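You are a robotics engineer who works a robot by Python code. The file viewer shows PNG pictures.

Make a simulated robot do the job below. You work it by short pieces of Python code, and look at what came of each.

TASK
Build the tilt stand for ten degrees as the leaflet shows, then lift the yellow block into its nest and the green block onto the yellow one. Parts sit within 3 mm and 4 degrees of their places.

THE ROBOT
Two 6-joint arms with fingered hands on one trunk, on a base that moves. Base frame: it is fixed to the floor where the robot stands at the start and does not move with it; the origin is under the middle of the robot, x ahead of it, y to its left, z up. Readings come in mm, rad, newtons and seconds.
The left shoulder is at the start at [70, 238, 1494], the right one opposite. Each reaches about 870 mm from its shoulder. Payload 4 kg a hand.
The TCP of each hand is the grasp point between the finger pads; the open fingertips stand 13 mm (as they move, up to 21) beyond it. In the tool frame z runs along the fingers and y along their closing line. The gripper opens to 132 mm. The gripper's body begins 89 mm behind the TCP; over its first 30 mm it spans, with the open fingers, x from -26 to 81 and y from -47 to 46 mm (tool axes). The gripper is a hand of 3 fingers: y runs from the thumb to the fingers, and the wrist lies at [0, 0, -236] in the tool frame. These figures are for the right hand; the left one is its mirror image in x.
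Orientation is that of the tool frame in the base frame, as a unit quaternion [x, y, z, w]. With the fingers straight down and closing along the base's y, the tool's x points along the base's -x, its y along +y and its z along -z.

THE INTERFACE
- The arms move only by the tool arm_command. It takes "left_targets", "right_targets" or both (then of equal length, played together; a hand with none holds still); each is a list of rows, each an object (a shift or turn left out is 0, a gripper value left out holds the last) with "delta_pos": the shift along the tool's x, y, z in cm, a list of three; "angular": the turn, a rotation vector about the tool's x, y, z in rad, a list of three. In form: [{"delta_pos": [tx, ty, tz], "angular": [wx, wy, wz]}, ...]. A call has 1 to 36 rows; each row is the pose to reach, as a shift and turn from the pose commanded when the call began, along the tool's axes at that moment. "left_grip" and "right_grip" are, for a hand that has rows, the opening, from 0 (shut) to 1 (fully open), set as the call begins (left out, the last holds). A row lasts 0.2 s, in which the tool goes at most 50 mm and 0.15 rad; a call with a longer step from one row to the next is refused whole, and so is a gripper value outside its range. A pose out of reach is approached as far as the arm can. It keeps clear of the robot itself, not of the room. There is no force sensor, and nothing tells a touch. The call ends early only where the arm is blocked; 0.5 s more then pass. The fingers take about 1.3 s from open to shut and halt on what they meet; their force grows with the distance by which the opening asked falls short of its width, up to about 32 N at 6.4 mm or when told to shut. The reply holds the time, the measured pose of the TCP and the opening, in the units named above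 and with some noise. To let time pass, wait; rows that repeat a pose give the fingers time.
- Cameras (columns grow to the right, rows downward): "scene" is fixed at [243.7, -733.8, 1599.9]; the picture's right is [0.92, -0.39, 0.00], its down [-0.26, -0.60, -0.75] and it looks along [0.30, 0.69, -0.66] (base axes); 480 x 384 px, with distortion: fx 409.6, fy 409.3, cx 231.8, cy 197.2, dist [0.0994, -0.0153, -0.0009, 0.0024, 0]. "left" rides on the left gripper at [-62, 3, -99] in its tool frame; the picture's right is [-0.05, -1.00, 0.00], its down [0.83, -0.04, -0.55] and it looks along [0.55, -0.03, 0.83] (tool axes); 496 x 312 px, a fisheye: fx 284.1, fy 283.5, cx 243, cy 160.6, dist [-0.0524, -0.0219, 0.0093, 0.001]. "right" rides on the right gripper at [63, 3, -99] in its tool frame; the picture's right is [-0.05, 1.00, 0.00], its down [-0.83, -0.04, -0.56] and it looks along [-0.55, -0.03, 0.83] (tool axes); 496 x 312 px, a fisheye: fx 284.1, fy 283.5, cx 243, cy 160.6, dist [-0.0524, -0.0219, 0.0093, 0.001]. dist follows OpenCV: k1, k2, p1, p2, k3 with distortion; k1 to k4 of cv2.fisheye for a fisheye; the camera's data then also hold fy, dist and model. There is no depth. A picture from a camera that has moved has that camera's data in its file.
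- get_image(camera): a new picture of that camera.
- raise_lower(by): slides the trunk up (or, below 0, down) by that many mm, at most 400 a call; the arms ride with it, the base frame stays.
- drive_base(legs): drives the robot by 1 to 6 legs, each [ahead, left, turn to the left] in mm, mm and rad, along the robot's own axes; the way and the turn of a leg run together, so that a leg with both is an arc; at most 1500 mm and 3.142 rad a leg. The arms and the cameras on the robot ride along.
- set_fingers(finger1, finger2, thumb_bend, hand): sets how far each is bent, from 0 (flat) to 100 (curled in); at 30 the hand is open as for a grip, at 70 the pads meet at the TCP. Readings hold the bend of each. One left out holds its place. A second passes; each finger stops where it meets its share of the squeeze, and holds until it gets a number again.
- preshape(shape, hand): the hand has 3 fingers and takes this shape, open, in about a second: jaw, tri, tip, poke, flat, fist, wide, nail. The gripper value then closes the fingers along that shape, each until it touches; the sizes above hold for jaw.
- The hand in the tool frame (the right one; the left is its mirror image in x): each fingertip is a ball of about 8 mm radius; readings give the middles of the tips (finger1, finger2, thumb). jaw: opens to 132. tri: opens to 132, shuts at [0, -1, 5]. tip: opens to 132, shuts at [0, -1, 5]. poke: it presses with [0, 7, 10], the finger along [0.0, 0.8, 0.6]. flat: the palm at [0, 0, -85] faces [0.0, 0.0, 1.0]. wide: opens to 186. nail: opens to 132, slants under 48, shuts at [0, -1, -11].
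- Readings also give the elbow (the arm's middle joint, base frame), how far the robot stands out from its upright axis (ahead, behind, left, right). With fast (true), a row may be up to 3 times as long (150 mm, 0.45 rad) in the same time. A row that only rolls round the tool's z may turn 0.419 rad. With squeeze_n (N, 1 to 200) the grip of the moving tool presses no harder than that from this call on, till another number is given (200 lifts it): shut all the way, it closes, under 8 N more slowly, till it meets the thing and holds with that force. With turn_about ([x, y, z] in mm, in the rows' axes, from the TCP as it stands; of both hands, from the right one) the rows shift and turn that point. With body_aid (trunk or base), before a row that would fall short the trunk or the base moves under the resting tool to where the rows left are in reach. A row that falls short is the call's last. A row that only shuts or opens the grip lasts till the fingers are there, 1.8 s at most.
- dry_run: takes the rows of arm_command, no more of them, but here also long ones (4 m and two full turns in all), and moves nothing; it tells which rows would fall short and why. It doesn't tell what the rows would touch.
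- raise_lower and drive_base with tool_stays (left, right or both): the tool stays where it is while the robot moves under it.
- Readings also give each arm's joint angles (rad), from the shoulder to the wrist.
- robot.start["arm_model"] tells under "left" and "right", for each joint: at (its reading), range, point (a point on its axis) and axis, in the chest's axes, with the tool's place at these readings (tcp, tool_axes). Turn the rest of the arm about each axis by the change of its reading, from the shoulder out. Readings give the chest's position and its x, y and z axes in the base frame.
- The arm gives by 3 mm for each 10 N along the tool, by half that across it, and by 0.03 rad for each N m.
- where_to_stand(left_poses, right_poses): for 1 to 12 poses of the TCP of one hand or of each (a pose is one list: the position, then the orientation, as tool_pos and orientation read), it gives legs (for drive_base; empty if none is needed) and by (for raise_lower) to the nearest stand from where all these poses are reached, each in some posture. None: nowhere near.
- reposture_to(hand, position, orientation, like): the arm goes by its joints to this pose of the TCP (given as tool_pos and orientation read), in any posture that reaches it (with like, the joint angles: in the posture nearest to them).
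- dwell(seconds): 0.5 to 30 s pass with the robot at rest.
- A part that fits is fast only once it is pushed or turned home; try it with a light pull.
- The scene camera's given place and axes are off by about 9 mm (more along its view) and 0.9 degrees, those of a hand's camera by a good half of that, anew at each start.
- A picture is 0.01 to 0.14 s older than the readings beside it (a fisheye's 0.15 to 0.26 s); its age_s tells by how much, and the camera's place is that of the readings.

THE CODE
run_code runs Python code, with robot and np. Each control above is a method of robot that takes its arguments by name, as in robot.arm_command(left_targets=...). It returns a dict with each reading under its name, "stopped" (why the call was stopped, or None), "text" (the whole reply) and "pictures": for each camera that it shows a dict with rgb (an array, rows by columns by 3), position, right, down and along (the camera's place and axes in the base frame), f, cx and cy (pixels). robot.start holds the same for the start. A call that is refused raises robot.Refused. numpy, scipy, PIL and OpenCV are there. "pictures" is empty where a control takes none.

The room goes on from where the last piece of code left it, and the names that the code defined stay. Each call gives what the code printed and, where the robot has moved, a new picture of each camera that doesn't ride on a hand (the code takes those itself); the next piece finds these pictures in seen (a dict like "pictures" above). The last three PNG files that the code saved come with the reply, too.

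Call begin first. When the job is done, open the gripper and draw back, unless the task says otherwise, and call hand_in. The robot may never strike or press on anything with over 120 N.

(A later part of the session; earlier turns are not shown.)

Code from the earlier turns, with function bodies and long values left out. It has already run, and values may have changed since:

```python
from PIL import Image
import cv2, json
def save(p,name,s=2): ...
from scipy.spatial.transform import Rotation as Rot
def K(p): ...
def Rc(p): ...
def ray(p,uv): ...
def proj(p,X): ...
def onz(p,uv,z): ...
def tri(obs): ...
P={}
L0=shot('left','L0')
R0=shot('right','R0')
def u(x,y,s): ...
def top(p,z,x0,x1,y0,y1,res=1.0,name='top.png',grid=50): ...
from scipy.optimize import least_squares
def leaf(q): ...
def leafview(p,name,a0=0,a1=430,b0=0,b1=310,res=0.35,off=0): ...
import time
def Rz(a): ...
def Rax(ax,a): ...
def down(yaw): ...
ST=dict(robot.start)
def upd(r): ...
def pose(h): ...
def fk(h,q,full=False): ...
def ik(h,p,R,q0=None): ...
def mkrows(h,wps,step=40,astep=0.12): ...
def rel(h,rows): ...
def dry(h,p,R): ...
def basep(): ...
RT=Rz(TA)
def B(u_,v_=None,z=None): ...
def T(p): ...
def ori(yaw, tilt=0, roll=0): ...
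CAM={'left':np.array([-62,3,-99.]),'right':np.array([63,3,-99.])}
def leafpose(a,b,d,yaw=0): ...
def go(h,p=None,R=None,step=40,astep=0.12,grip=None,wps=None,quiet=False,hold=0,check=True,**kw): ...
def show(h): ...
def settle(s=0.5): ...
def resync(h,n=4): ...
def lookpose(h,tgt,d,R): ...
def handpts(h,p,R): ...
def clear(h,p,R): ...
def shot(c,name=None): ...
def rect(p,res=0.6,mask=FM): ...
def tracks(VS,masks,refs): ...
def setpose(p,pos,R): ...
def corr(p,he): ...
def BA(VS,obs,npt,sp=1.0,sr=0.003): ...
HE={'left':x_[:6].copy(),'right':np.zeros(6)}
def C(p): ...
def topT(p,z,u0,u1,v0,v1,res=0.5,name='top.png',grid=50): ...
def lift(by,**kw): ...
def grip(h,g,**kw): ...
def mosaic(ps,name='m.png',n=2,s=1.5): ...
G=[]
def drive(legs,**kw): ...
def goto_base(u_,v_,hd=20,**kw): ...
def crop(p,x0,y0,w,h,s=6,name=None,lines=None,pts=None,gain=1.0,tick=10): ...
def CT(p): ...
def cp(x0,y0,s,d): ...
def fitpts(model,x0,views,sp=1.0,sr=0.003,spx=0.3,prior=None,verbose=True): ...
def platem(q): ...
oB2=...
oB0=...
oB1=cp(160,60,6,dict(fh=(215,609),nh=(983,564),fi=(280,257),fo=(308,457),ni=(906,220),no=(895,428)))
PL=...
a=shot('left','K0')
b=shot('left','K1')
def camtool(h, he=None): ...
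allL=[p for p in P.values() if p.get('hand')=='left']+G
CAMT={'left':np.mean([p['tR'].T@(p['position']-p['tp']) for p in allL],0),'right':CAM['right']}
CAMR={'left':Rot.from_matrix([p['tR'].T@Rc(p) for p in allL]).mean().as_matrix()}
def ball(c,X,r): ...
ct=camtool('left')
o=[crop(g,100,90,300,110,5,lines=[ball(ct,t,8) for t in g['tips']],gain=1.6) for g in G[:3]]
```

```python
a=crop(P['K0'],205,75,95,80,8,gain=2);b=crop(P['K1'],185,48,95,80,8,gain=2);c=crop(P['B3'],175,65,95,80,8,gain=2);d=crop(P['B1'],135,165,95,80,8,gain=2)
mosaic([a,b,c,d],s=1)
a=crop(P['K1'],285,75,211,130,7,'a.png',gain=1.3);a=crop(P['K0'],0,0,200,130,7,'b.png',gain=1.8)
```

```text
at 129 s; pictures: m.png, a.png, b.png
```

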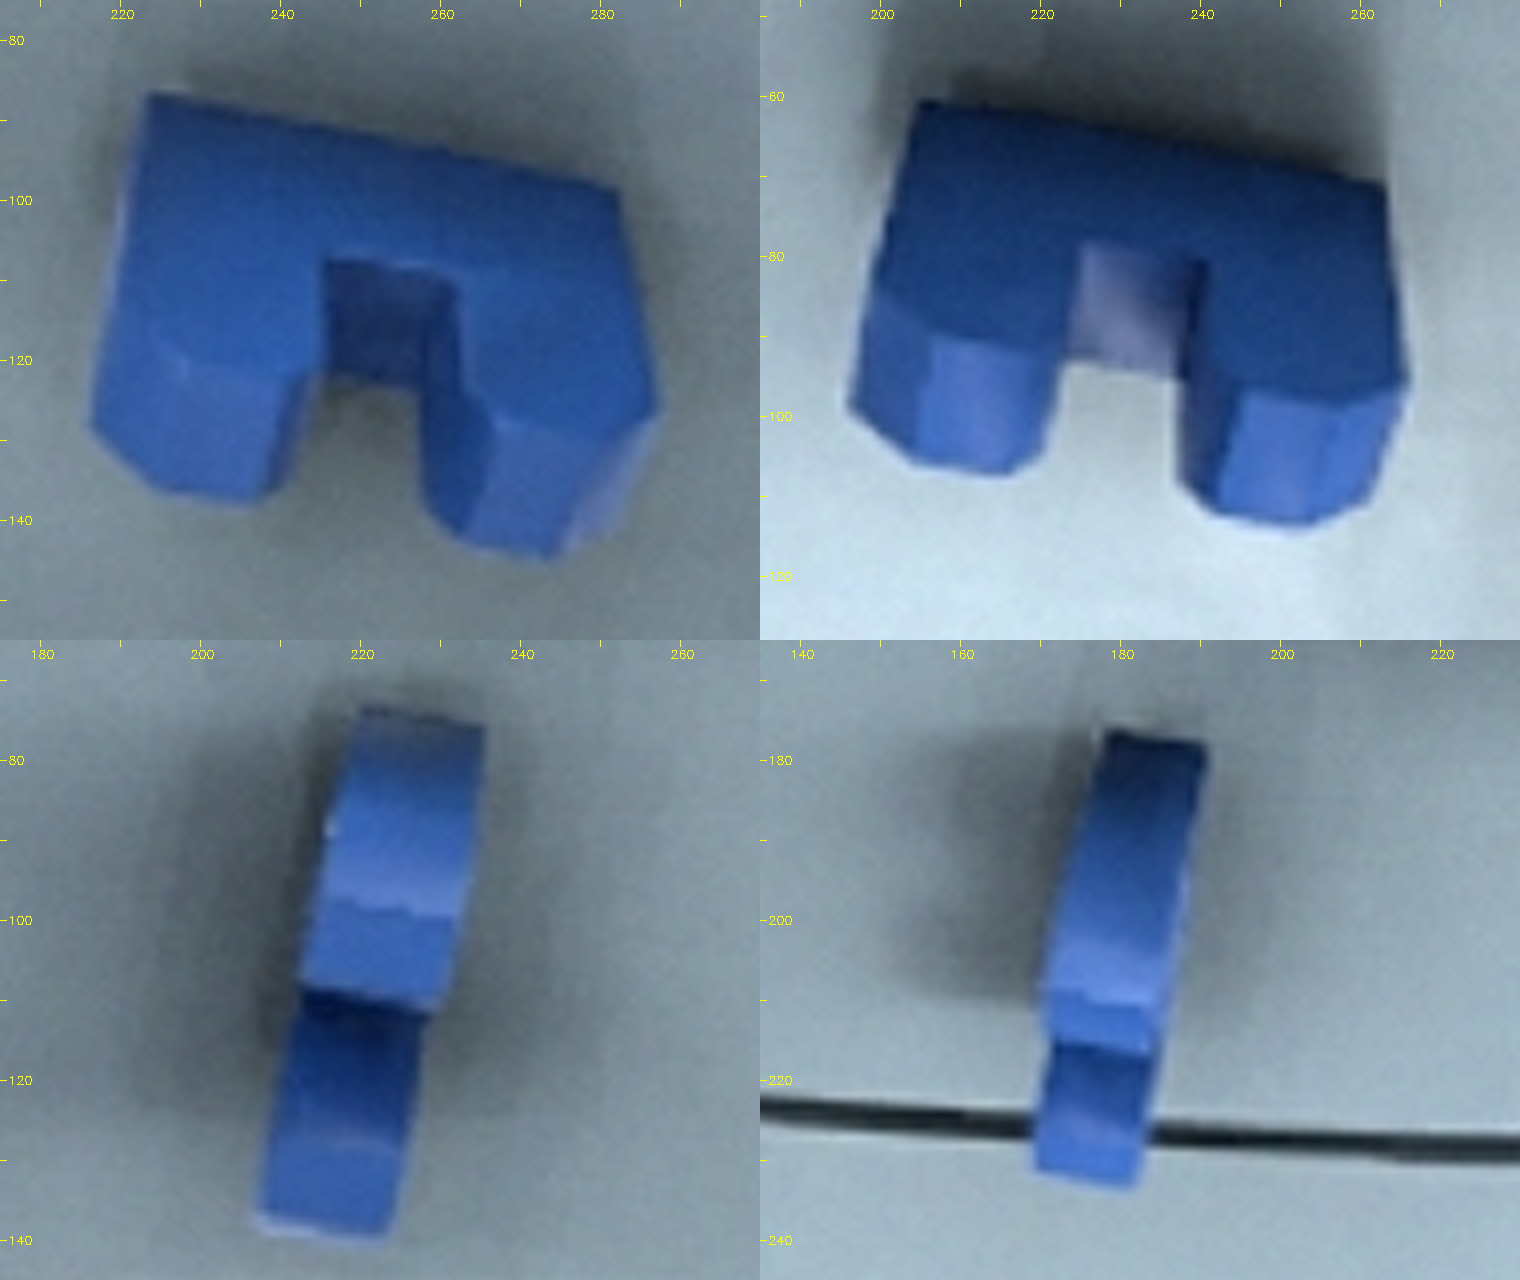

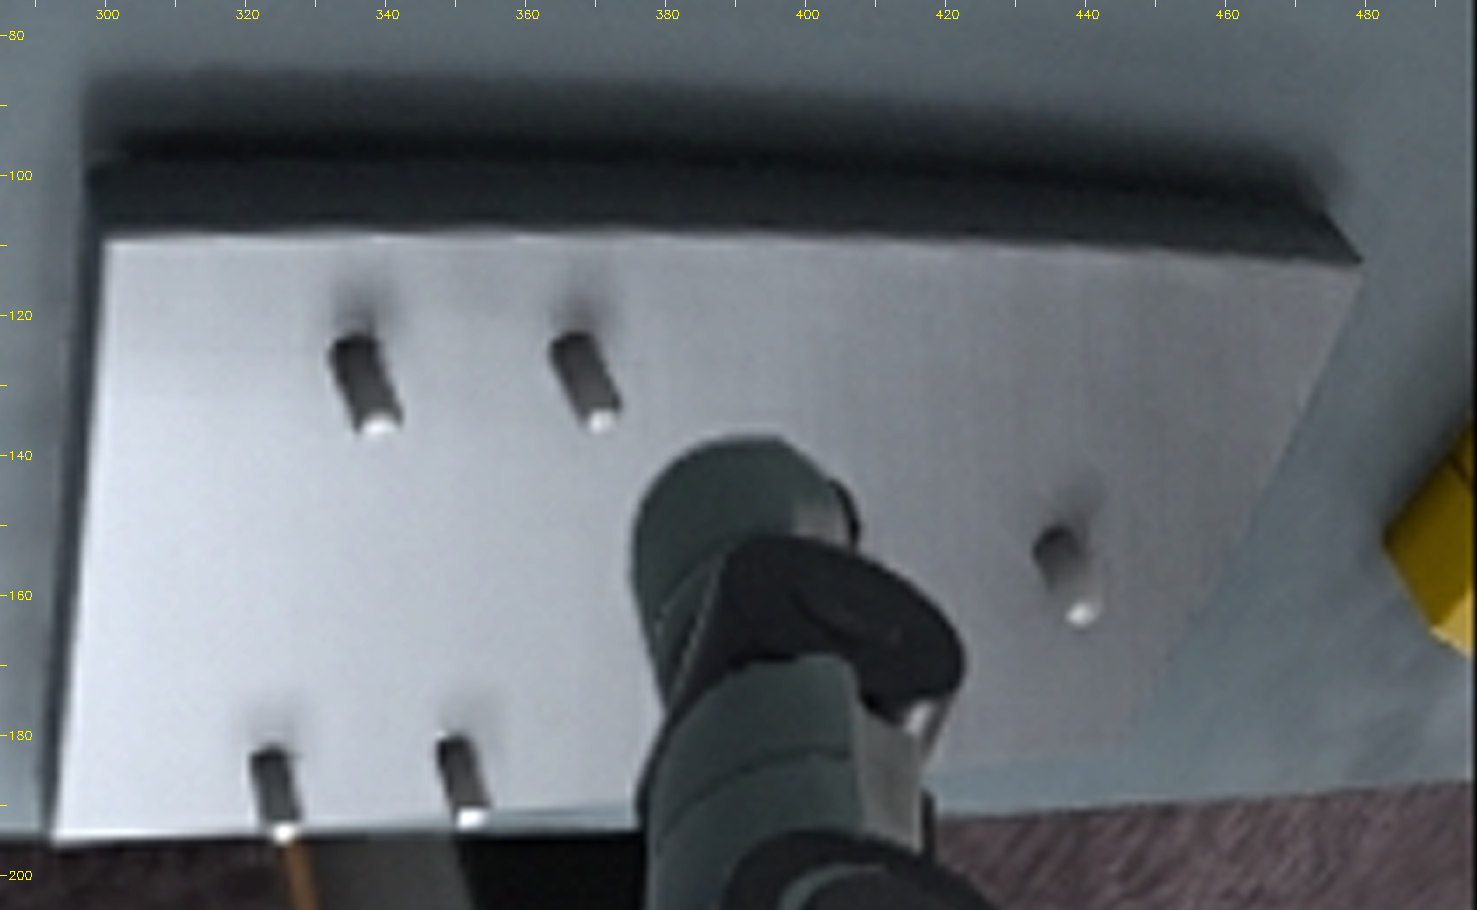

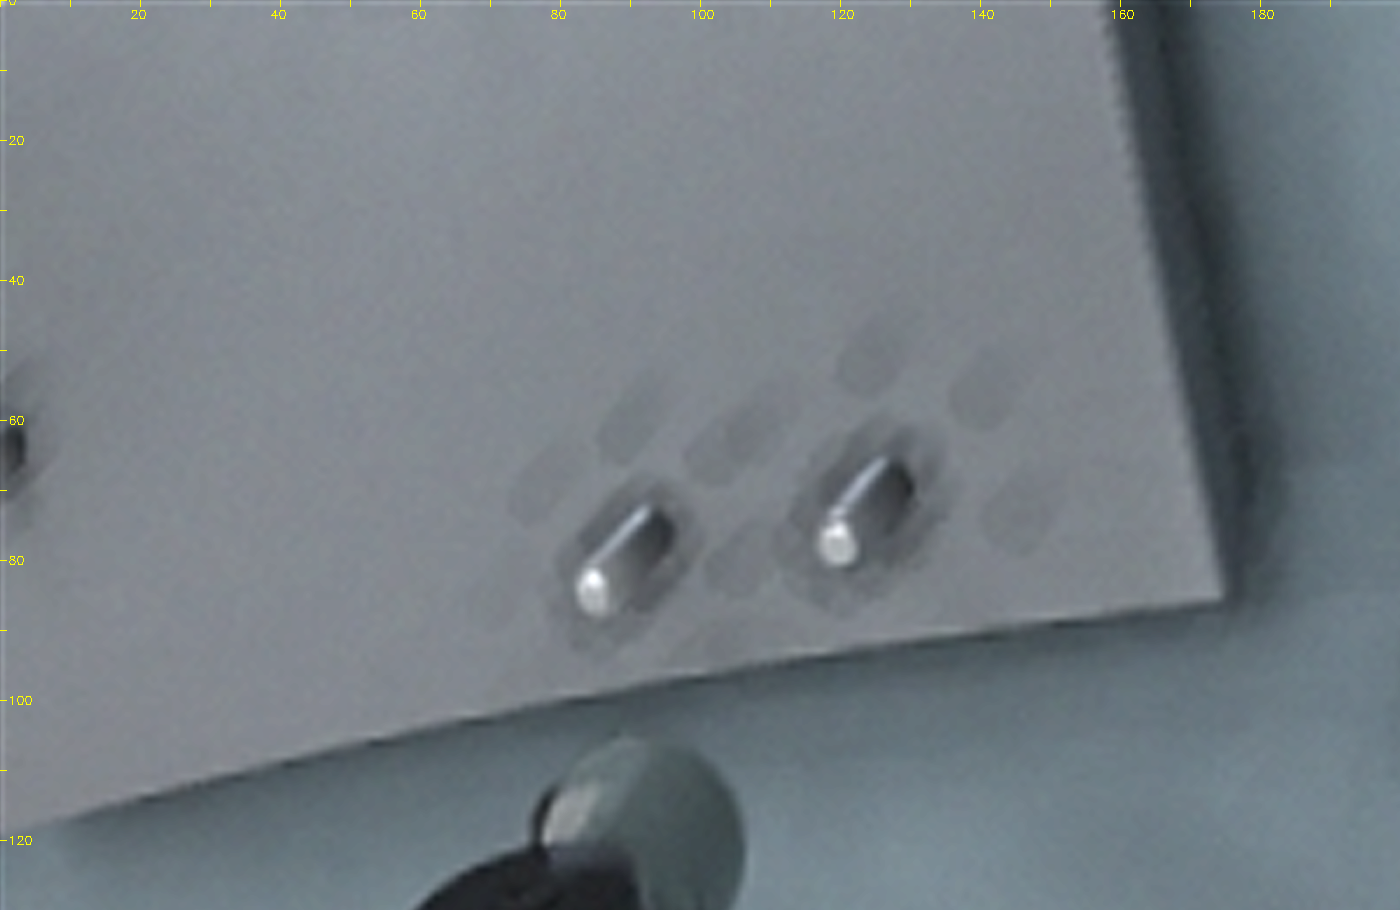

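```python
def bearpts(d):
    L,t,hs,xo,H,xi,s,hb=d;o={}
    for sx,a in((1,'L'),(-1,'R')):
        for sy,b in((1,'n'),(-1,'f')):
            for k,(x,z) in dict(b=(L/2,0),s=(L/2,hs),o=(xo,H),i=(xi,H),g=(s/2,hb)).items(): o[b+k+a]=np.array([sx*x,sy*t/2,z])
    return o
def joint(q):
    M=platem(q[:12]);R=Rz(q[15])
    M.update({k:R@v+q[12:15] for k,v in bearpts(q[16:24]).items()});return M
oK0=cp(205,75,8,dict(nbR=(147,92),nbL=(619,191),ngR=(323,257),ngL=(458,277),fsR=(90,430),foR=(160,490),fiR=(253,505),fiL=(465,545),foL=(556,559),nsL=(662,408),niL=(500,422),noR=(187,368)))
oK0.update(cp(0,0,7,dict(fh=(1225,598),fo=(838,545),fi=(594,592))))
oK1=cp(185-95,48,8,dict(fbL=(918,100),fbR=(1385,187),fgL=(1080,240),fgR=(1212,260),fsR=(1410,385),foL=(932,335),nsL=(847,403),noL=(913,464),niL=(1007,477),fiR=(1245,390),niR=(1215,517),noR=(1310,529),nsR=(1372,500)))
oK1.update(cp(285,75,7,dict(fh=(104,240),fp=(1362,262),nh=(52,845),fo=(379,425),fi=(600,420),no=(284,832),ni=(471,818),post=(1081,613))))
oB3=cp(175,65-80,8,dict(fbR=(360,705),nbR=(487,725),foR=(316,897),noR=(462,918),fiR=(300,985),niR=(443,1008),noL=(390,1240)))
oB1b=dict(oB1);oB1b.update(cp(135-95,165-80,8,dict(fbR=(1105,728),nbR=(1209,745),foL=(1032,1168),noL=(1138,1190),fiR=(1040,1037),niR=(1153,1054))))
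J,cc=fitpts(joint,np.r_[PL,455,95,800,85,45,13,32,15,40,9,11,20],[(CT(P['B2']),oB2),(CT(P['B0']),oB0),(CT(P['B1']),oB1b),(CT(P['K0']),oK0),(CT(P['K1']),oK1),(CT(P['B3']),oB3)],spx=0.4)
```

```text
x [392.36 -51.8  814.45 -83.38 195.97 107.13 -67.97 -40.55  36.46  52.19  13.12  14.73 453.18 102.34 799.08  80.19  43.25  12.28  33.08  15.91  39.08
   8.2   11.09  20.55] 
sd [0.63 0.71 1.19 0.11 1.12 0.63 0.44 0.34 0.21 0.63 0.33 0.59 0.62 0.68 1.27 0.25 0.33 0.16 0.46 0.14 0.41 0.14 0.29 0.48] rms px 0.32738319870603516
[[ 0.23 -0.17 -1.54 -0.19  0.04 -0.02]
 [-0.09  0.52  0.23 -0.06 -0.06 -0.05]
 [-0.38  0.1   0.61 -0.05 -0.01  0.1 ]
 [ 0.35 -0.62 -2.98  0.06  0.03  0.03]
 [ 0.19  0.36 -0.64 -0.1   0.12  0.16]
 [ 0.73 -1.49  1.77  0.01  0.07  0.04]]
at 129 s; pictures: none, as the robot has not moved
```

```python
from scipy.ndimage import map_coordinates
def fmask(p):
    m=np.full((312,496),255,np.uint8)
    if 'tips' not in p: return m
    ct=camtool(p['hand']);uv=proj(ct,p['tips'])
    for (x,y),t in zip(uv,p['tips']):
        s=-1 if x<proj(ct,[0,0,4])[0][0] else 1
        k=np.clip((74-abs(t[1]))/60,0,1);d=np.linalg.norm(t-ct['position'])
        ch=[(x,y),(x+s*(18+20*k),y+20-8*k),(x+s*(30+50*k),y+62-12*k),(x+s*(5+70*k),330)]
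        rr=[2650/d,3200/d,3900/d,48]
        for (a,b,r0,r1) in zip(ch[:-1],ch[1:],rr[:-1],rr[1:]):
            for w in np.linspace(0,1,14): cv2.circle(m,(int(a[0]+(b[0]-a[0])*w),int(a[1]+(b[1]-a[1])*w)),int(r0+(r1-r0)*w),0,-1)
    m[:3]=0;m[-3:]=0;m[:,:3]=0;m[:,-3:]=0
    return m
def seg(a,b,n=None,m=0.06):
    a=np.array(a,float);b=np.array(b,float);t=np.linspace(m,1-m,n or 8)[:,None]
    return a+(b-a)*t,np.tile((b-a)/np.linalg.norm(b-a),(len(t),1))
def cat(es): return np.vstack([e[0] for e in es]),np.vstack([e[1] for e in es])
def feat(p,kind):
    im=p['rgb'].astype(np.float32)
    if kind=='rgb': return im
    r,g,b=im[...,0],im[...,1],im[...,2]
    return {'blue':b-r,'orange':r-b,'yellow':(r+g)/2-b,'green':g-(r+b)/2}[kind][...,None]
def search(c,F,X,Tn,mask,rad,thr=1.5):
    uv=proj(c,X);t=proj(c,X+0.3*Tn)-uv;t/=np.linalg.norm(t,axis=1)[:,None]+1e-9;n=np.c_[-t[:,1],t[:,0]]
    s=np.arange(-rad-1,rad+1.01,0.25);prof=0
    for o in(-1.5,-.75,0,.75,1.5):
        q=uv[:,None,:]+n[:,None,:]*s[None,:,None]+o*t[:,None,:]
        prof=prof+np.stack([map_coordinates(F[...,k],[q[...,1],q[...,0]],order=3,mode='nearest',prefilter=False) for k in range(F.shape[2])],-1)/5
    g=np.linalg.norm(prof[:,4:]-prof[:,:-4],axis=2)/np.sqrt(F.shape[2]);ss=s[2:-2]
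    w=np.exp(-0.5*(ss/(rad*1.0))**2);i=np.argmax(g*w,1);ar=np.arange(len(X))
    for _ in range(4):
        ii=np.clip(i,1,len(ss)-2);i=np.where(g[ar,ii+1]>g[ar,ii],ii+1,np.where(g[ar,ii-1]>g[ar,ii],ii-1,ii))
    ok=(i>0)&(i<len(ss)-1);i=np.clip(i,1,len(ss)-2)
    a,b,cc=g[ar,i-1],g[ar,i],g[ar,i+1];off=ss[i]+0.25*np.clip(.5*(a-cc)/(a-2*b+cc-1e-9),-1,1)
    ui=np.round(uv).astype(int);ins=(ui[:,0]>=0)&(ui[:,0]<F.shape[1])&(ui[:,1]>=0)&(ui[:,1]<F.shape[0])
    ok&=ins&(b>thr);ok[ok]&=mask[ui[ok,1],ui[ok,0]]>0
    return uv+n*off[:,None],n,ok
def efit(model,x0,views,prior,sp=1.0,sr=0.003,spx=0.4,rads=(4,2.5,1.5),kind='rgb',he=False,verbose=1,thr=1.5,xp=None):
    """model(x,cam,j)->(X,T[,vis]); views: cameras (with rgb, optional mask)"""
    n=len(x0);nv=len(views);x0=np.array(x0,float);prior=np.array(prior,float);xp=x0 if xp is None else np.array(xp,float)
    x=np.r_[x0,np.zeros(6*nv+6)];Fs=[feat(v,kind) for v in views];Ms=[v['mask'] if 'mask' in v else fmask(v) for v in views]
    def cams(x): return [corr(corr(c,x[n+6*j:n+6*j+6]),x[-6:]) for j,c in enumerate(views)]
    sc=np.r_[prior,np.tile([sp]*3+[sr]*3,nv),([3]*3+[.01]*3) if he else [1e-4]*3+[1e-7]*3]
    xr=np.r_[xp,np.zeros(6*nv+6)];free=sc>2e-4*np.r_[np.ones(n),np.tile([1,1,1,1e-3,1e-3,1e-3],nv+1)]
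    for rad in rads:
        O=[]
        for j,c in enumerate(cams(x)):
            m=model(x[:n],c,j);q,nn,ok=search(c,Fs[j],m[0],m[1],Ms[j],rad,thr)
            if len(m)>2: ok&=m[2]() if callable(m[2]) else m[2]
            O.append((q[ok],nn[ok],ok))
        nd=sum(len(o[0]) for o in O)
        def f(y):
            z=x.copy();z[free]=y*sc[free]+xr[free]
            r=[((proj(c,model(z[:n],c,j)[0][O[j][2]])-O[j][0])*O[j][1]).sum(1)/spx for j,c in enumerate(cams(z)) if O[j][2].any()]
            r=np.concatenate(r);r=np.sign(r)*np.sqrt(np.log1p(r*r))
            return np.r_[r,y]
        s=least_squares(f,((x-xr)/sc)[free],max_nfev=30);x[free]=s.x*sc[free]+xr[free]
    sd=np.zeros(len(x));sd[free]=np.sqrt(np.diag(np.linalg.pinv(s.jac.T@s.jac)))*sc[free]
    r=np.sqrt(np.expm1(s.fun[:nd]**2))*spx
    if verbose: print('x',x[:n],'\n sd',sd[:n],'n',nd,'med px %.2f'%np.median(r))
    if verbose>1: d=x[n:-6].reshape(-1,6);print(np.c_[d[:,:3],np.degrees(d[:,3:])])
    if he: print('dHE',x[-6:-3],np.degrees(x[-3:]),sd[-6:-3],np.degrees(sd[-3:]))
    return dict(x=x[:n],cams=cams(x),O=O,he=x[-6:],sd=sd[:n],d=x[n:-6].reshape(-1,6))
def plate_e(q,c=None,j=0):
    u_,v_,z,yaw,L,W=q[:6];R=Rz(yaw);cs=[R@np.array([a*L/2,b*W/2,0])+[u_,v_,z] for a,b in((-1,1),(1,1),(1,-1),(-1,-1))]
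    return cat([seg(cs[i],cs[(i+1)%4],24 if i%2==0 else 16,0.03) for i in range(4)])
SW=[]
for (uu,vv,zz,yw,tl) in [(420,60,900,0,0),(420,-30,900,0,0),(420,-110,900,0,0),(380,-50,960,0,0),(380,-50,880,0,0),(392,-20,900,-90,0),(392,-90,890,-90,0),(392,-40,950,-90,0),(400,-110,900,-180,0),(400,-30,900,-180,0),(400,40,900,-180,0),(390,-50,950,-180,0),(385,-50,875,-180,0),(400,-40,900,-250,0),(400,-50,880,-180,25)]:
    try: go('left',B(uu,vv,zz),ori(yw,tl),quiet=True)
    except RuntimeError as e: print(str(e)[:150]);continue
    settle(0.6);SW.append(shot('left'))
mosaic([np.where(fmask(p)[...,None]>0,p['rgb'],p['rgb']//2+np.array([60,0,0],np.uint8)) for p in SW],n=3,s=1)
```

```text
at 162 s; pictures: scene, m.png
```

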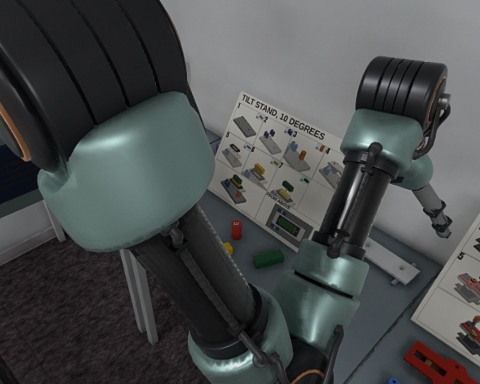

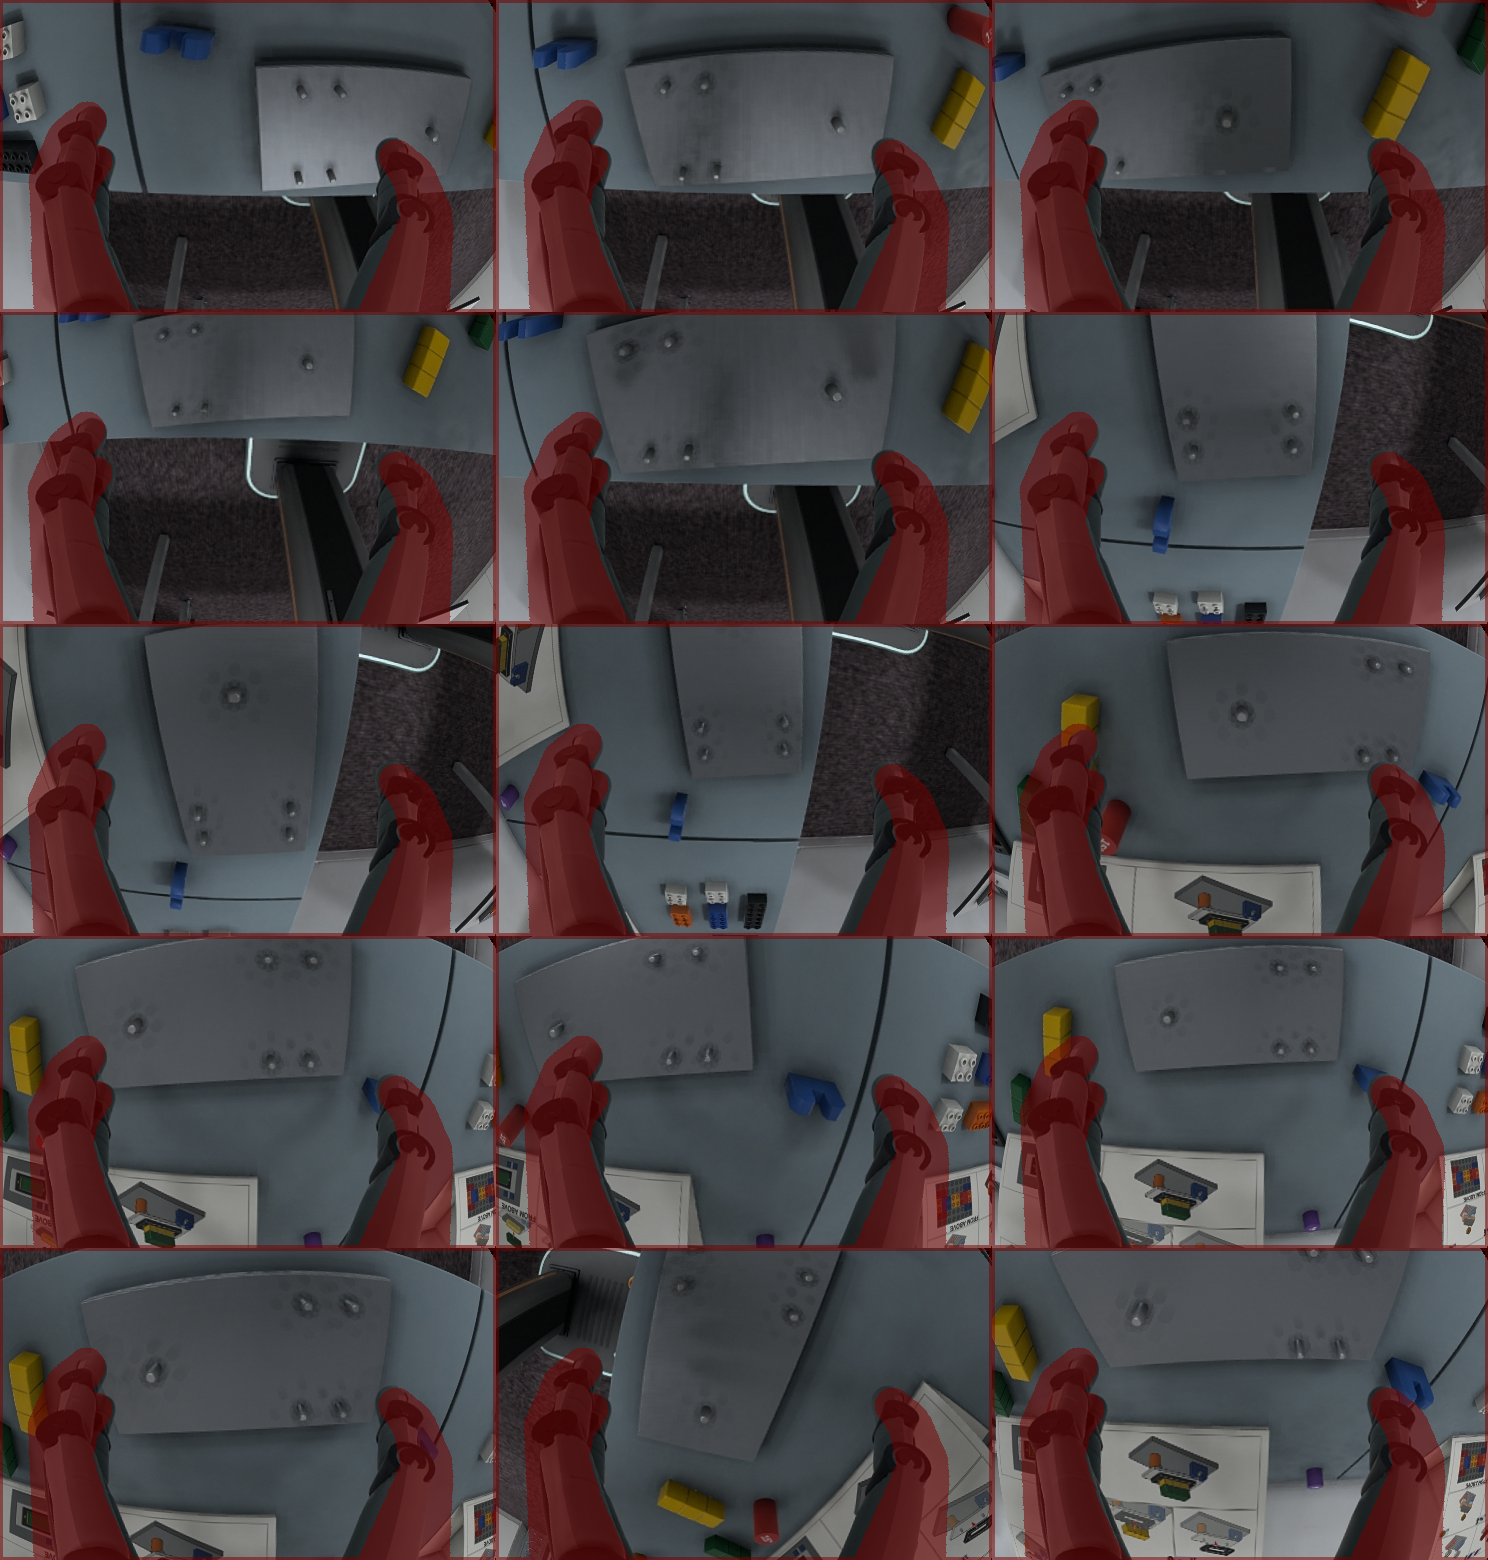

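```python
_fm=fmask
def fmask(p): return cv2.erode(_fm(p),np.ones((5,11),np.uint8))
def viaT(p,src):
    h=p['hand']
    if src=='cam': return CT(p)
    tp,tR=(p['tp'],p['tR']) if src=='read' else p['cmd']
    ct=camtool(h);return setpose(p,T(tp+tR@ct['position']),RT.T@tR@Rc(ct))
ALLV=SW+[P[k] for k in('B0','B1','B2','K0','K1')]
res={}
for src in('cam','cmd','read'):
    t=time.time();F=efit(plate_e,J[:6],[viaT(p,src) for p in ALLV],[5,5,5,2,5,5],he=True,rads=(4,2));res[src]=F
    print(src,F['d'][:,:3].std(0),np.degrees(F['d'][:,3:].std(0)),time.time()-t)
```

```text
x [391.95 -52.82 815.22 -83.55 198.1  109.15] 
 sd [0.28 0.29 1.76 0.21 0.74 0.42] n 1226 med px 0.13
dHE [ 0.39  0.2  -3.71] [-0.27 -0.15  0.18] [0.42 1.07 1.47] [0.07 0.14 0.17]
cam [0.52 0.52 0.7 ] [0.14 0.06 0.06] 68.14319396018982
x [392.46 -53.26 816.28 -83.62 197.99 109.02] 
 sd [0.28 0.29 1.75 0.21 0.74 0.42] n 1225 med px 0.14
dHE [ 0.67  0.55 -3.65] [-0.29 -0.24  0.34] [0.42 1.06 1.47] [0.07 0.14 0.17]
cmd [0.44 0.58 0.76] [0.16 0.07 0.14] 91.98715043067932
x [391.45 -53.16 814.68 -83.79 198.59 109.37] 
 sd [0.28 0.29 1.76 0.21 0.74 0.42] n 1226 med px 0.14
dHE [ 0.53 -0.06 -3.93] [-0.29 -0.28  0.41] [0.42 1.07 1.47] [0.07 0.14 0.17]
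read [0.48 0.51 0.67] [0.14 0.06 0.07] 69.81616568565369
at 162 s; pictures: none, as the robot has not moved
```

```python
HE['left']=np.array([0.65,-1.05,-5.3,*np.radians([-0.58,-0.22,0.18])])
x0=J.copy();x0[4:6]=198.1,109.1
pr=np.full(24,30.);pr[4:6]=0.1
VW=[(CT(P['B2']),oB2),(CT(P['B0']),oB0),(CT(P['B1']),oB1b),(CT(P['K0']),oK0),(CT(P['K1']),oK1),(CT(P['B3']),oB3)]
J,cc=fitpts(joint,x0,VW,spx=0.4,prior=pr,sp=0.7)
from scipy.spatial import ConvexHull
def prism(poly,y0,y1):
    V=np.array([(x,y,z) for x,z in poly for y in(y0,y1)],float);return np.unique(np.round(ConvexHull(V).equations,6),axis=0)
def visible(X,cam,solids,eps=0.25):
    d=cam-X;ok=np.ones(len(X),bool)
    for E in solids:
        a=X@E[:,:3].T+E[:,3]+eps;b=d@E[:,:3].T
        with np.errstate(divide='ignore',invalid='ignore'): t=-a/b
        lo=np.where(b<0,t,-np.inf).max(1);hi=np.where(b>0,t,np.inf).min(1);par=((b==0)&(a>0)).any(1)
        ok&=~((np.maximum(lo,0)<np.minimum(hi,1))&~par)
    return ok
def bearing(d,dens=2.0):
    L,t,hs,xo,H,xi,s,hb=d;hi=H-6
    half=[(L/2,0),(L/2,hs),(xo,H),(xi,H),(s/2,hi),(s/2,hb)];poly=half+[(-x,z) for x,z in half[::-1]]
    es=[]
    for i,(x,z) in enumerate(poly):
        x2,z2=poly[(i+1)%12]
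        for y in(-t/2,t/2): es.append(seg((x,y,z),(x2,y,z2),[14,4,4,3,5,5,5,3,4,4,14,18][i],0.15))
        es.append(seg((x,-t/2,z),(x,t/2,z),6,0.15))
    ear=half[:5]+[(s/2,0)]
    sol=[prism(ear,-t/2,t/2),prism([(-x,z) for x,z in ear],-t/2,t/2),prism([(-L/2,0),(L/2,0),(L/2,hb),(-L/2,hb)],-t/2,t/2)]
    return (*cat(es),sol)
def silh(X,Tn,cam,solids,off=0.6):
    # edge points that lie on the outline: a ray just beside them misses the solid
    d=X-cam;d/=np.linalg.norm(d,axis=1)[:,None];n=np.cross(d,Tn);n/=np.linalg.norm(n,axis=1)[:,None]+1e-9
    return visible(X+off*n+d*150,cam,solids,0)|visible(X-off*n+d*150,cam,solids,0)
def placed(obj,R,t,c,outline=False):
    X,Tn,sol=obj;cam=R.T@(c['position']-t)
    return X@R.T+t,Tn@R.T,(lambda: visible(X,cam,sol)&(silh(X,Tn,cam,sol) if outline else True))
def bear_w(q,c,j): return placed(bearing(q[4:12]),Rz(q[3]),q[:3],c,True)
def over(F,model,j,x0,y0,w,h,s=8,gain=1.8,name=None):
    c=F['cams'][j];m=model(F['x'],c,j);vis=(m[2]() if callable(m[2]) else m[2]) if len(m)>2 else np.ones(len(m[0]),bool)
    Ls=[np.array([a,b]) for a,b in zip(proj(c,m[0][vis]-.6*m[1][vis]),proj(c,m[0][vis]+.6*m[1][vis]))]
    return crop(c,x0,y0,w,h,s,name,lines=Ls,gain=gain)
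vs=[cc[3],cc[4],cc[5],cc[2]]
F=efit(bear_w,J[12:24],vs,[2,2,0.3,2,1,1,2,2,2,2,2,2],sp=0.2,sr=0.001,kind='blue',rads=(2.5,1.5))
mosaic([over(F,bear_w,0,205,75,95,80),over(F,bear_w,1,185,48,95,80),over(F,bear_w,2,175,65,95,80),over(F,bear_w,3,135,165,95,80)],s=1)
```

```text
x [391.82 -52.73 814.95 -83.53 198.12 109.03 -68.72 -40.94  37.    53.    13.18  14.67 453.97 103.03 799.59  79.99  43.79  12.46  33.31  16.15  39.42
   8.29  11.22  20.72] 
sd [0.47 0.49 0.56 0.12 0.1  0.12 0.19 0.21 0.12 0.6  0.31 0.61 0.44 0.5  0.71 0.25 0.25 0.16 0.42 0.13 0.35 0.14 0.29 0.46] rms px 0.33657313523600163
[[ 0.24 -0.07 -0.89 -0.2   0.02 -0.  ]
 [-0.67  0.16  0.1  -0.03 -0.13 -0.07]
 [-0.15 -0.12  0.47  0.05  0.02  0.14]
 [ 0.71 -0.14 -1.71  0.04  0.09  0.06]
 [-0.19  0.18 -0.35 -0.02  0.06  0.11]
 [ 0.27 -0.67  0.87  0.02  0.06  0.04]]
x [454.06 102.95 799.61  79.68  43.52  12.75  33.02  15.95  39.11   8.22  11.04  20.16] 
 sd [0.16 0.17 0.23 0.11 0.09 0.06 0.25 0.24 0.17 0.23 0.14 0.23] n 383 med px 0.16
at 162 s; pictures: m.png
```

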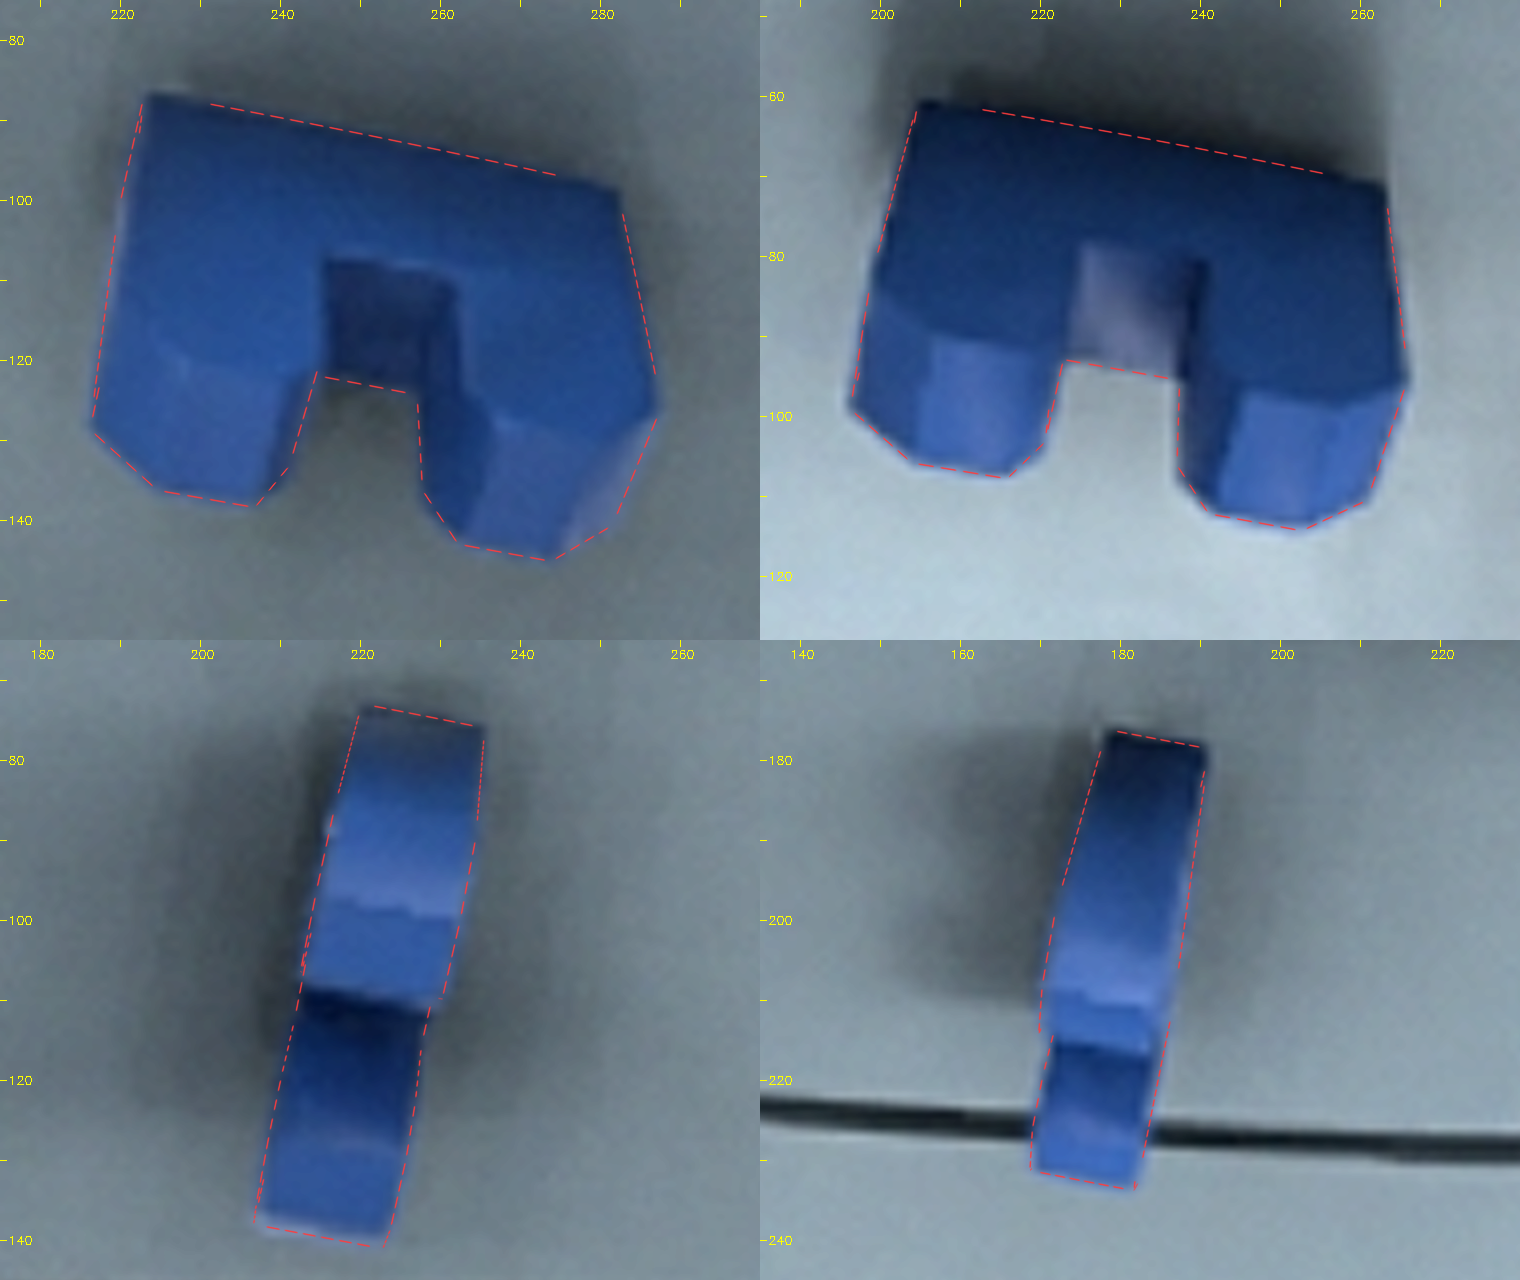

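```python
BD=F['x'][4:].copy();BO=bearing(BD);K1=F['x'][:4].copy();PL=J[:12].copy();ZT=799.7
def bear_p(q,c,j): return placed(BO,Rz(q[3]),q[:3],c,True)
def look(h='left',name=None,t=0.6): settle(t);return shot(h,name)
yw=K1[3]-180
go('left',wps=[(B(420,20,920),ori(-140,0)),(B(K1[0],K1[1],880),ori(yw))],grip=0.36);a=look()
go('left',B(K1[0],K1[1],852),step=15);b=look()
F=efit(bear_p,K1,[viaT(a,'cmd'),viaT(b,'cmd')],[2,2,0.3,2],sp=0.5,sr=0.002,kind='blue',verbose=2)
mosaic([over(F,bear_p,0,150,50,190,150,4),over(F,bear_p,1,150,50,190,150,4)],s=1)
```

```text
left T [453.63 104.02 880.2 ] err [-0.43  1.07  0.2 ] rot [-0.01  0.26 -0.11] open 47.9 q [0.148, 0.361, 0.0, 1.225, 0.363, -1.398, -0.293]
left T [452.06 104.38 851.7 ] err [-2.    1.43 -0.3 ] rot [-0.06  0.1  -0.11] open 47.9 q [0.178, 0.335, 0.0, 1.101, 0.342, -1.307, -0.326]
x [455.44 102.5  799.67  80.03] 
 sd [0.4  0.42 0.25 0.11] n 196 med px 0.17
[[-0.22 -0.24  0.3   0.05  0.04  0.03]
 [ 0.31  0.16 -0.16  0.02  0.14  0.09]]
at 167 s; pictures: scene, m.png
```

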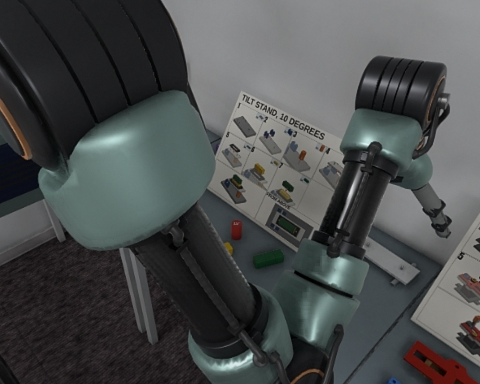

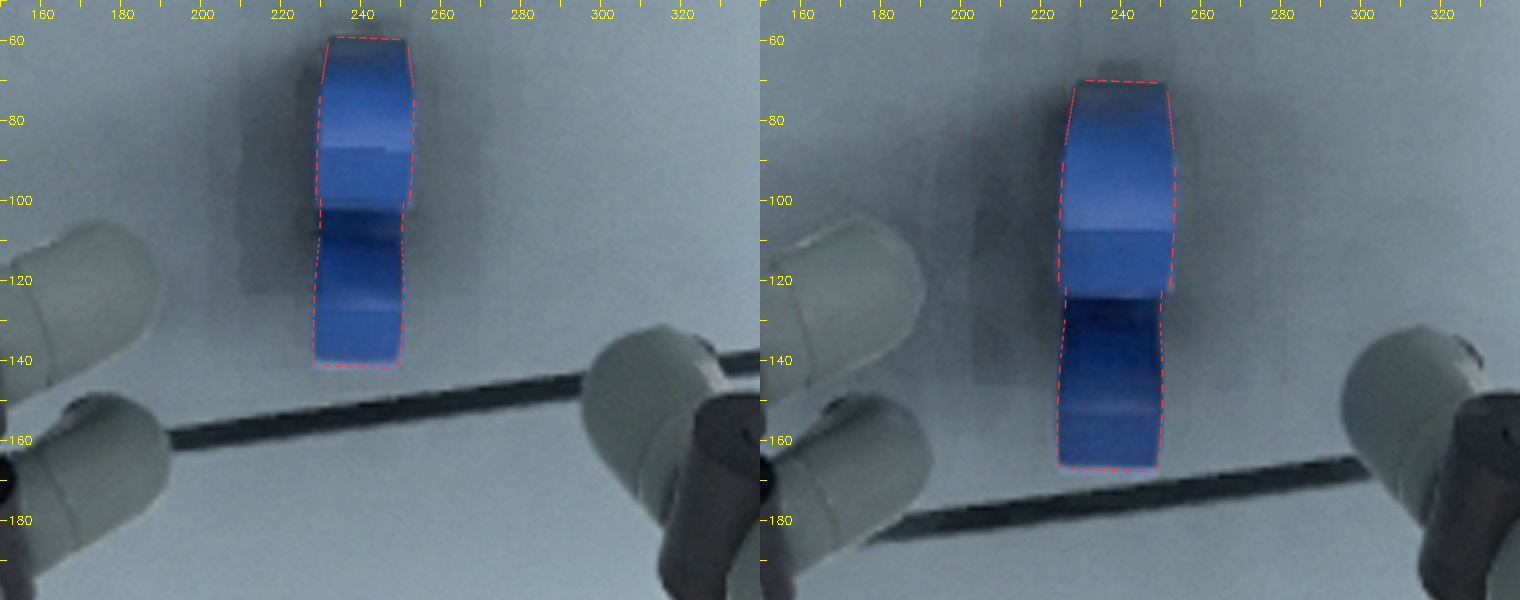

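```python
K1=F['x'].copy();yw=K1[3]-180
go('left',B(K1[0],K1[1],818),ori(yw),step=8);a=look()
F=efit(bear_p,K1,[viaT(a,'cmd')],[2,2,1,2],sp=1e-5,sr=0.002,kind='blue',verbose=2)
grip('left',0.19);b=look();print(ST['left_fingertips'])
F2=efit(bear_p,F['x'],[viaT(b,'cmd')],[2,2,1,2],sp=1e-5,sr=0.002,kind='blue',verbose=2)
mosaic([over(F,bear_p,0,150,70,190,160,4),over(F2,bear_p,0,150,70,190,160,4)],s=1)
```

```text
left T [455.22 101.95 816.8 ] err [-0.22 -0.55 -1.2 ] rot [-0.07  0.36  0.04] open 47.9 q [0.25, 0.298, 0.0, 0.895, 0.316, -1.178, -0.365]
x [455.37 103.61 798.72  79.87] 
 sd [0.21 0.28 0.33 0.16] n 74 med px 0.27
[[ 0.    0.    0.   -0.02  0.18  0.12]]
open 25.1 [62.0, 62.0, 62.0] [[-12.1, 20.7, 6.1], [12.3, 20.8, 5.4], [-0.6, -23.1, 5.3]]
[[-12.1, 20.7, 6.1], [11.9, 20.4, 5.1], [0.6, -21.2, 5.3]]
x [456.18 103.22 798.23  80.39] 
 sd [0.21 0.29 0.29 0.17] n 73 med px 0.25
[[ 0.    0.    0.   -0.01  0.16  0.11]]
at 172 s; pictures: scene, m.png
```

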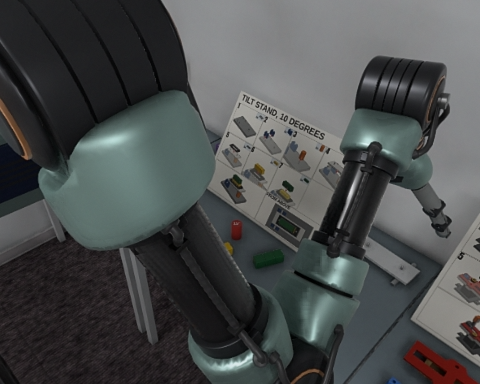

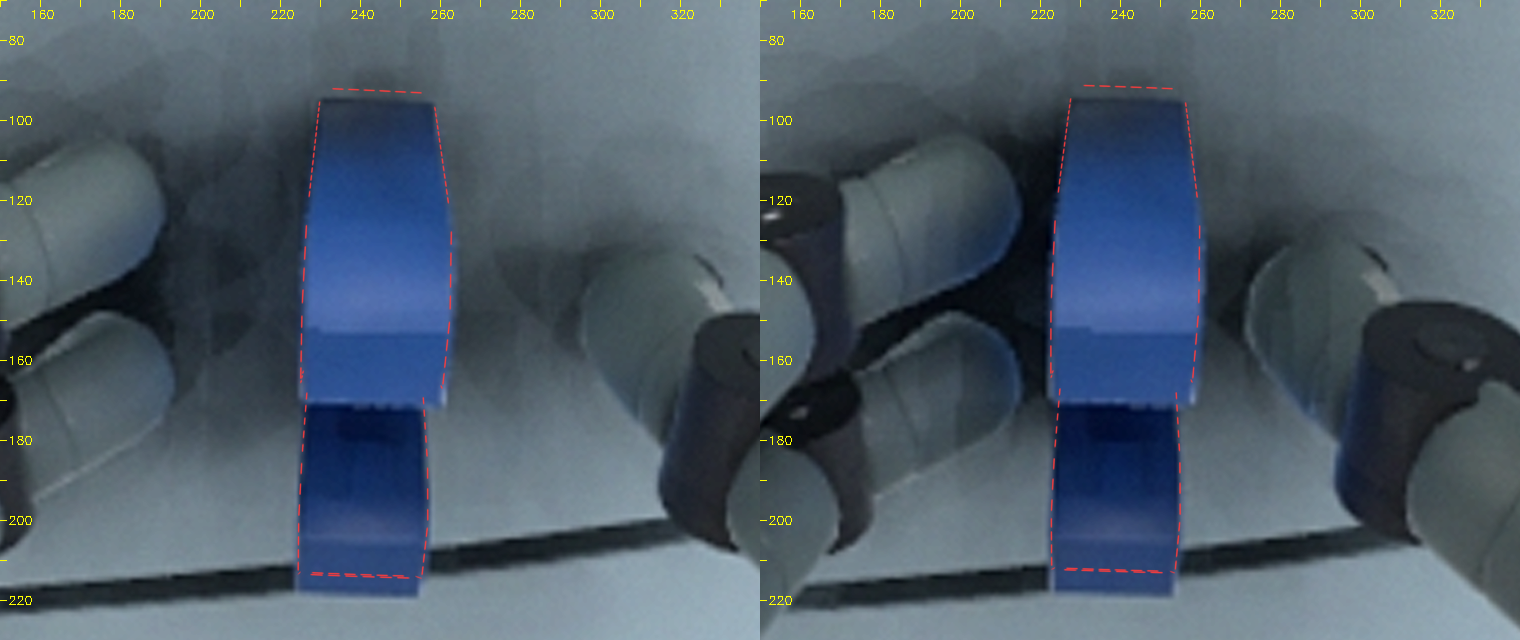

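```python
def bear_a(q,c,j): return placed(BO,Rz(q[3]),q[:3],c,False)
for im in(a,b,look(),look(t=1.5)):
    F=efit(bear_p,K1,[viaT(im,'cmd')],[3,3,3,2],sp=1e-5,sr=1e-8,kind='blue',rads=(9,5,2.5,1.5));print(T(im['tp']),T(im['position']))
F2=efit(bear_a,F['x'],[viaT(im,'cmd')],[3,3,3,2],sp=1e-5,sr=1e-8,kind='rgb',rads=(1.5,1.5))
mosaic([over(F,bear_p,0,190,80,110,150,7),over(F2,bear_a,0,190,80,110,150,7)],s=1)
```

```text
x [455.78 103.98 801.02  79.81] 
 sd [0.03 0.14 0.18 0.1 ] n 87 med px 0.22
[454.79 102.22 816.9 ] [447.22  40.48 916.2 ]
x [456.52 103.62 801.12  80.32] 
 sd [0.04 0.15 0.19 0.1 ] n 85 med px 0.21
[454.79 102.22 817.  ] [447.22  40.48 916.3 ]
x [456.54 103.69 801.06  80.33] 
 sd [0.03 0.14 0.17 0.1 ] n 87 med px 0.21
[454.79 102.22 817.  ] [447.22  40.48 916.3 ]
x [456.52 103.63 801.05  80.34] 
 sd [0.03 0.13 0.17 0.1 ] n 84 med px 0.17
[454.82 102.31 817.  ] [447.22  40.48 916.3 ]
x [456.58 103.25 801.72  80.14] 
 sd [0.04 0.12 0.16 0.11] n 113 med px 0.28
at 174 s; pictures: scene, m.png
```

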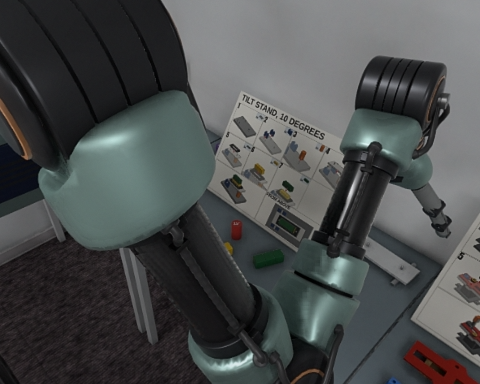

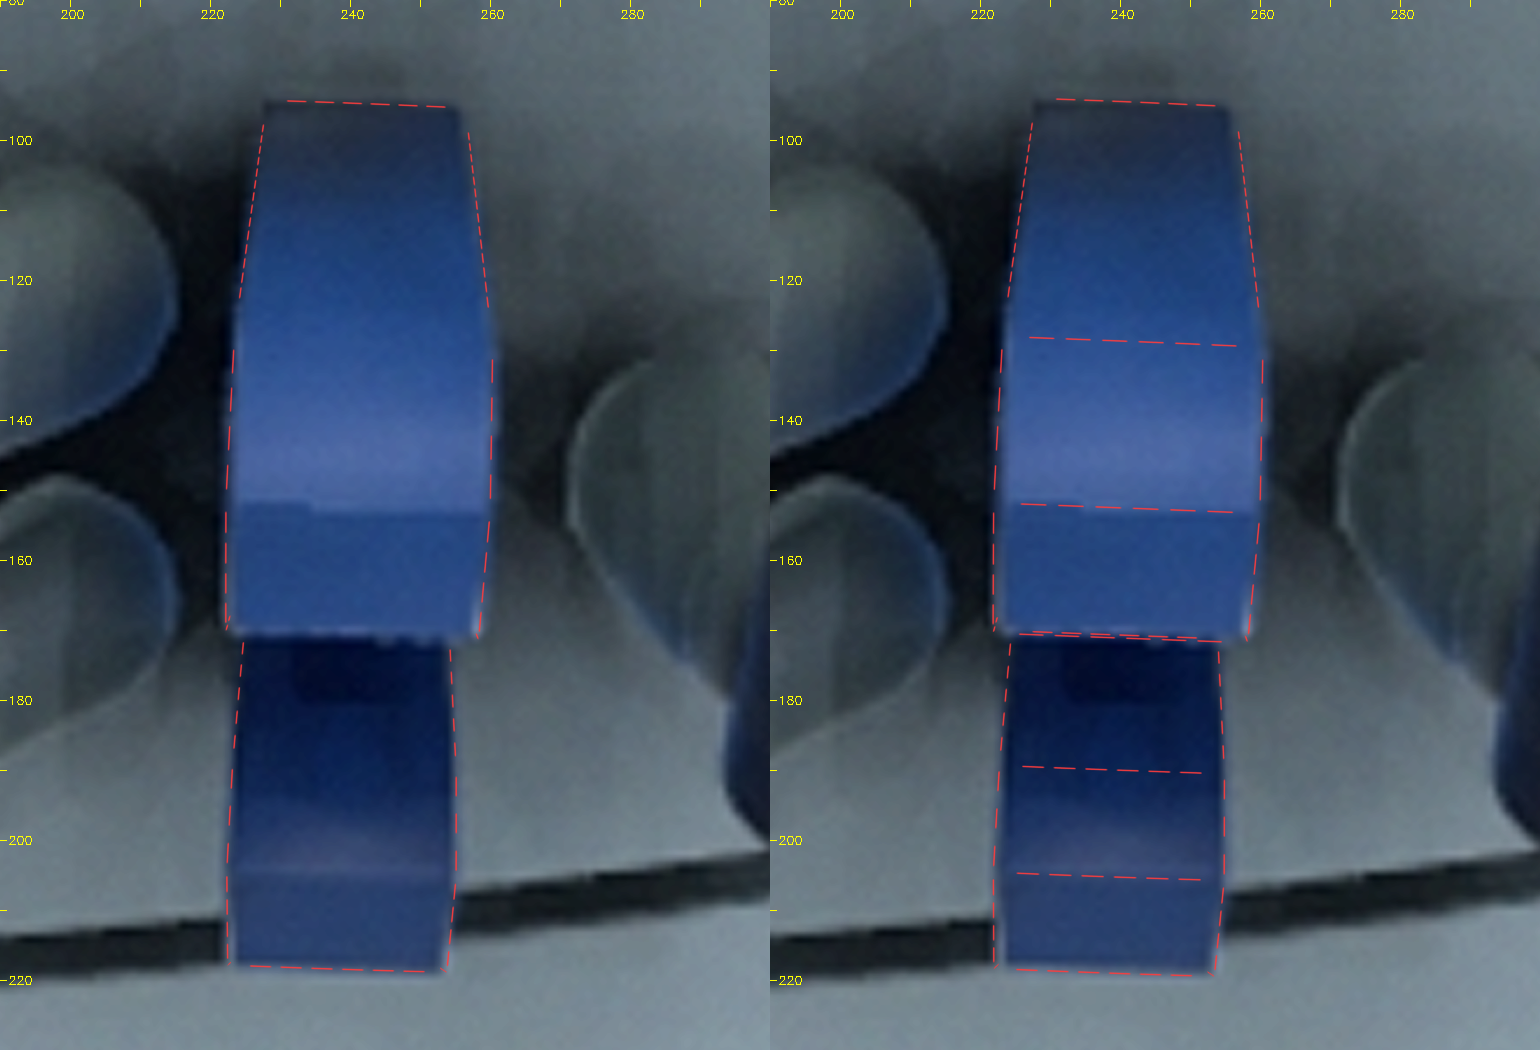

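```python
ga=cv2.cvtColor(a['rgb'],cv2.COLOR_RGB2GRAY);gb=cv2.cvtColor(b['rgb'],cv2.COLOR_RGB2GRAY)
Image.fromarray(np.clip(np.dstack([ga,gb,gb]).astype(float)*1.6,0,255).astype(np.uint8)).resize((1488,936),Image.BICUBIC).save('a.png')
print(a['q'],b['q'])
```

```text
[0.25, 0.298, 0.0, 0.895, 0.316, -1.178, -0.363] [0.25, 0.3, 0.0, 0.895, 0.316, -1.178, -0.363]
at 174 s; pictures: a.png
```

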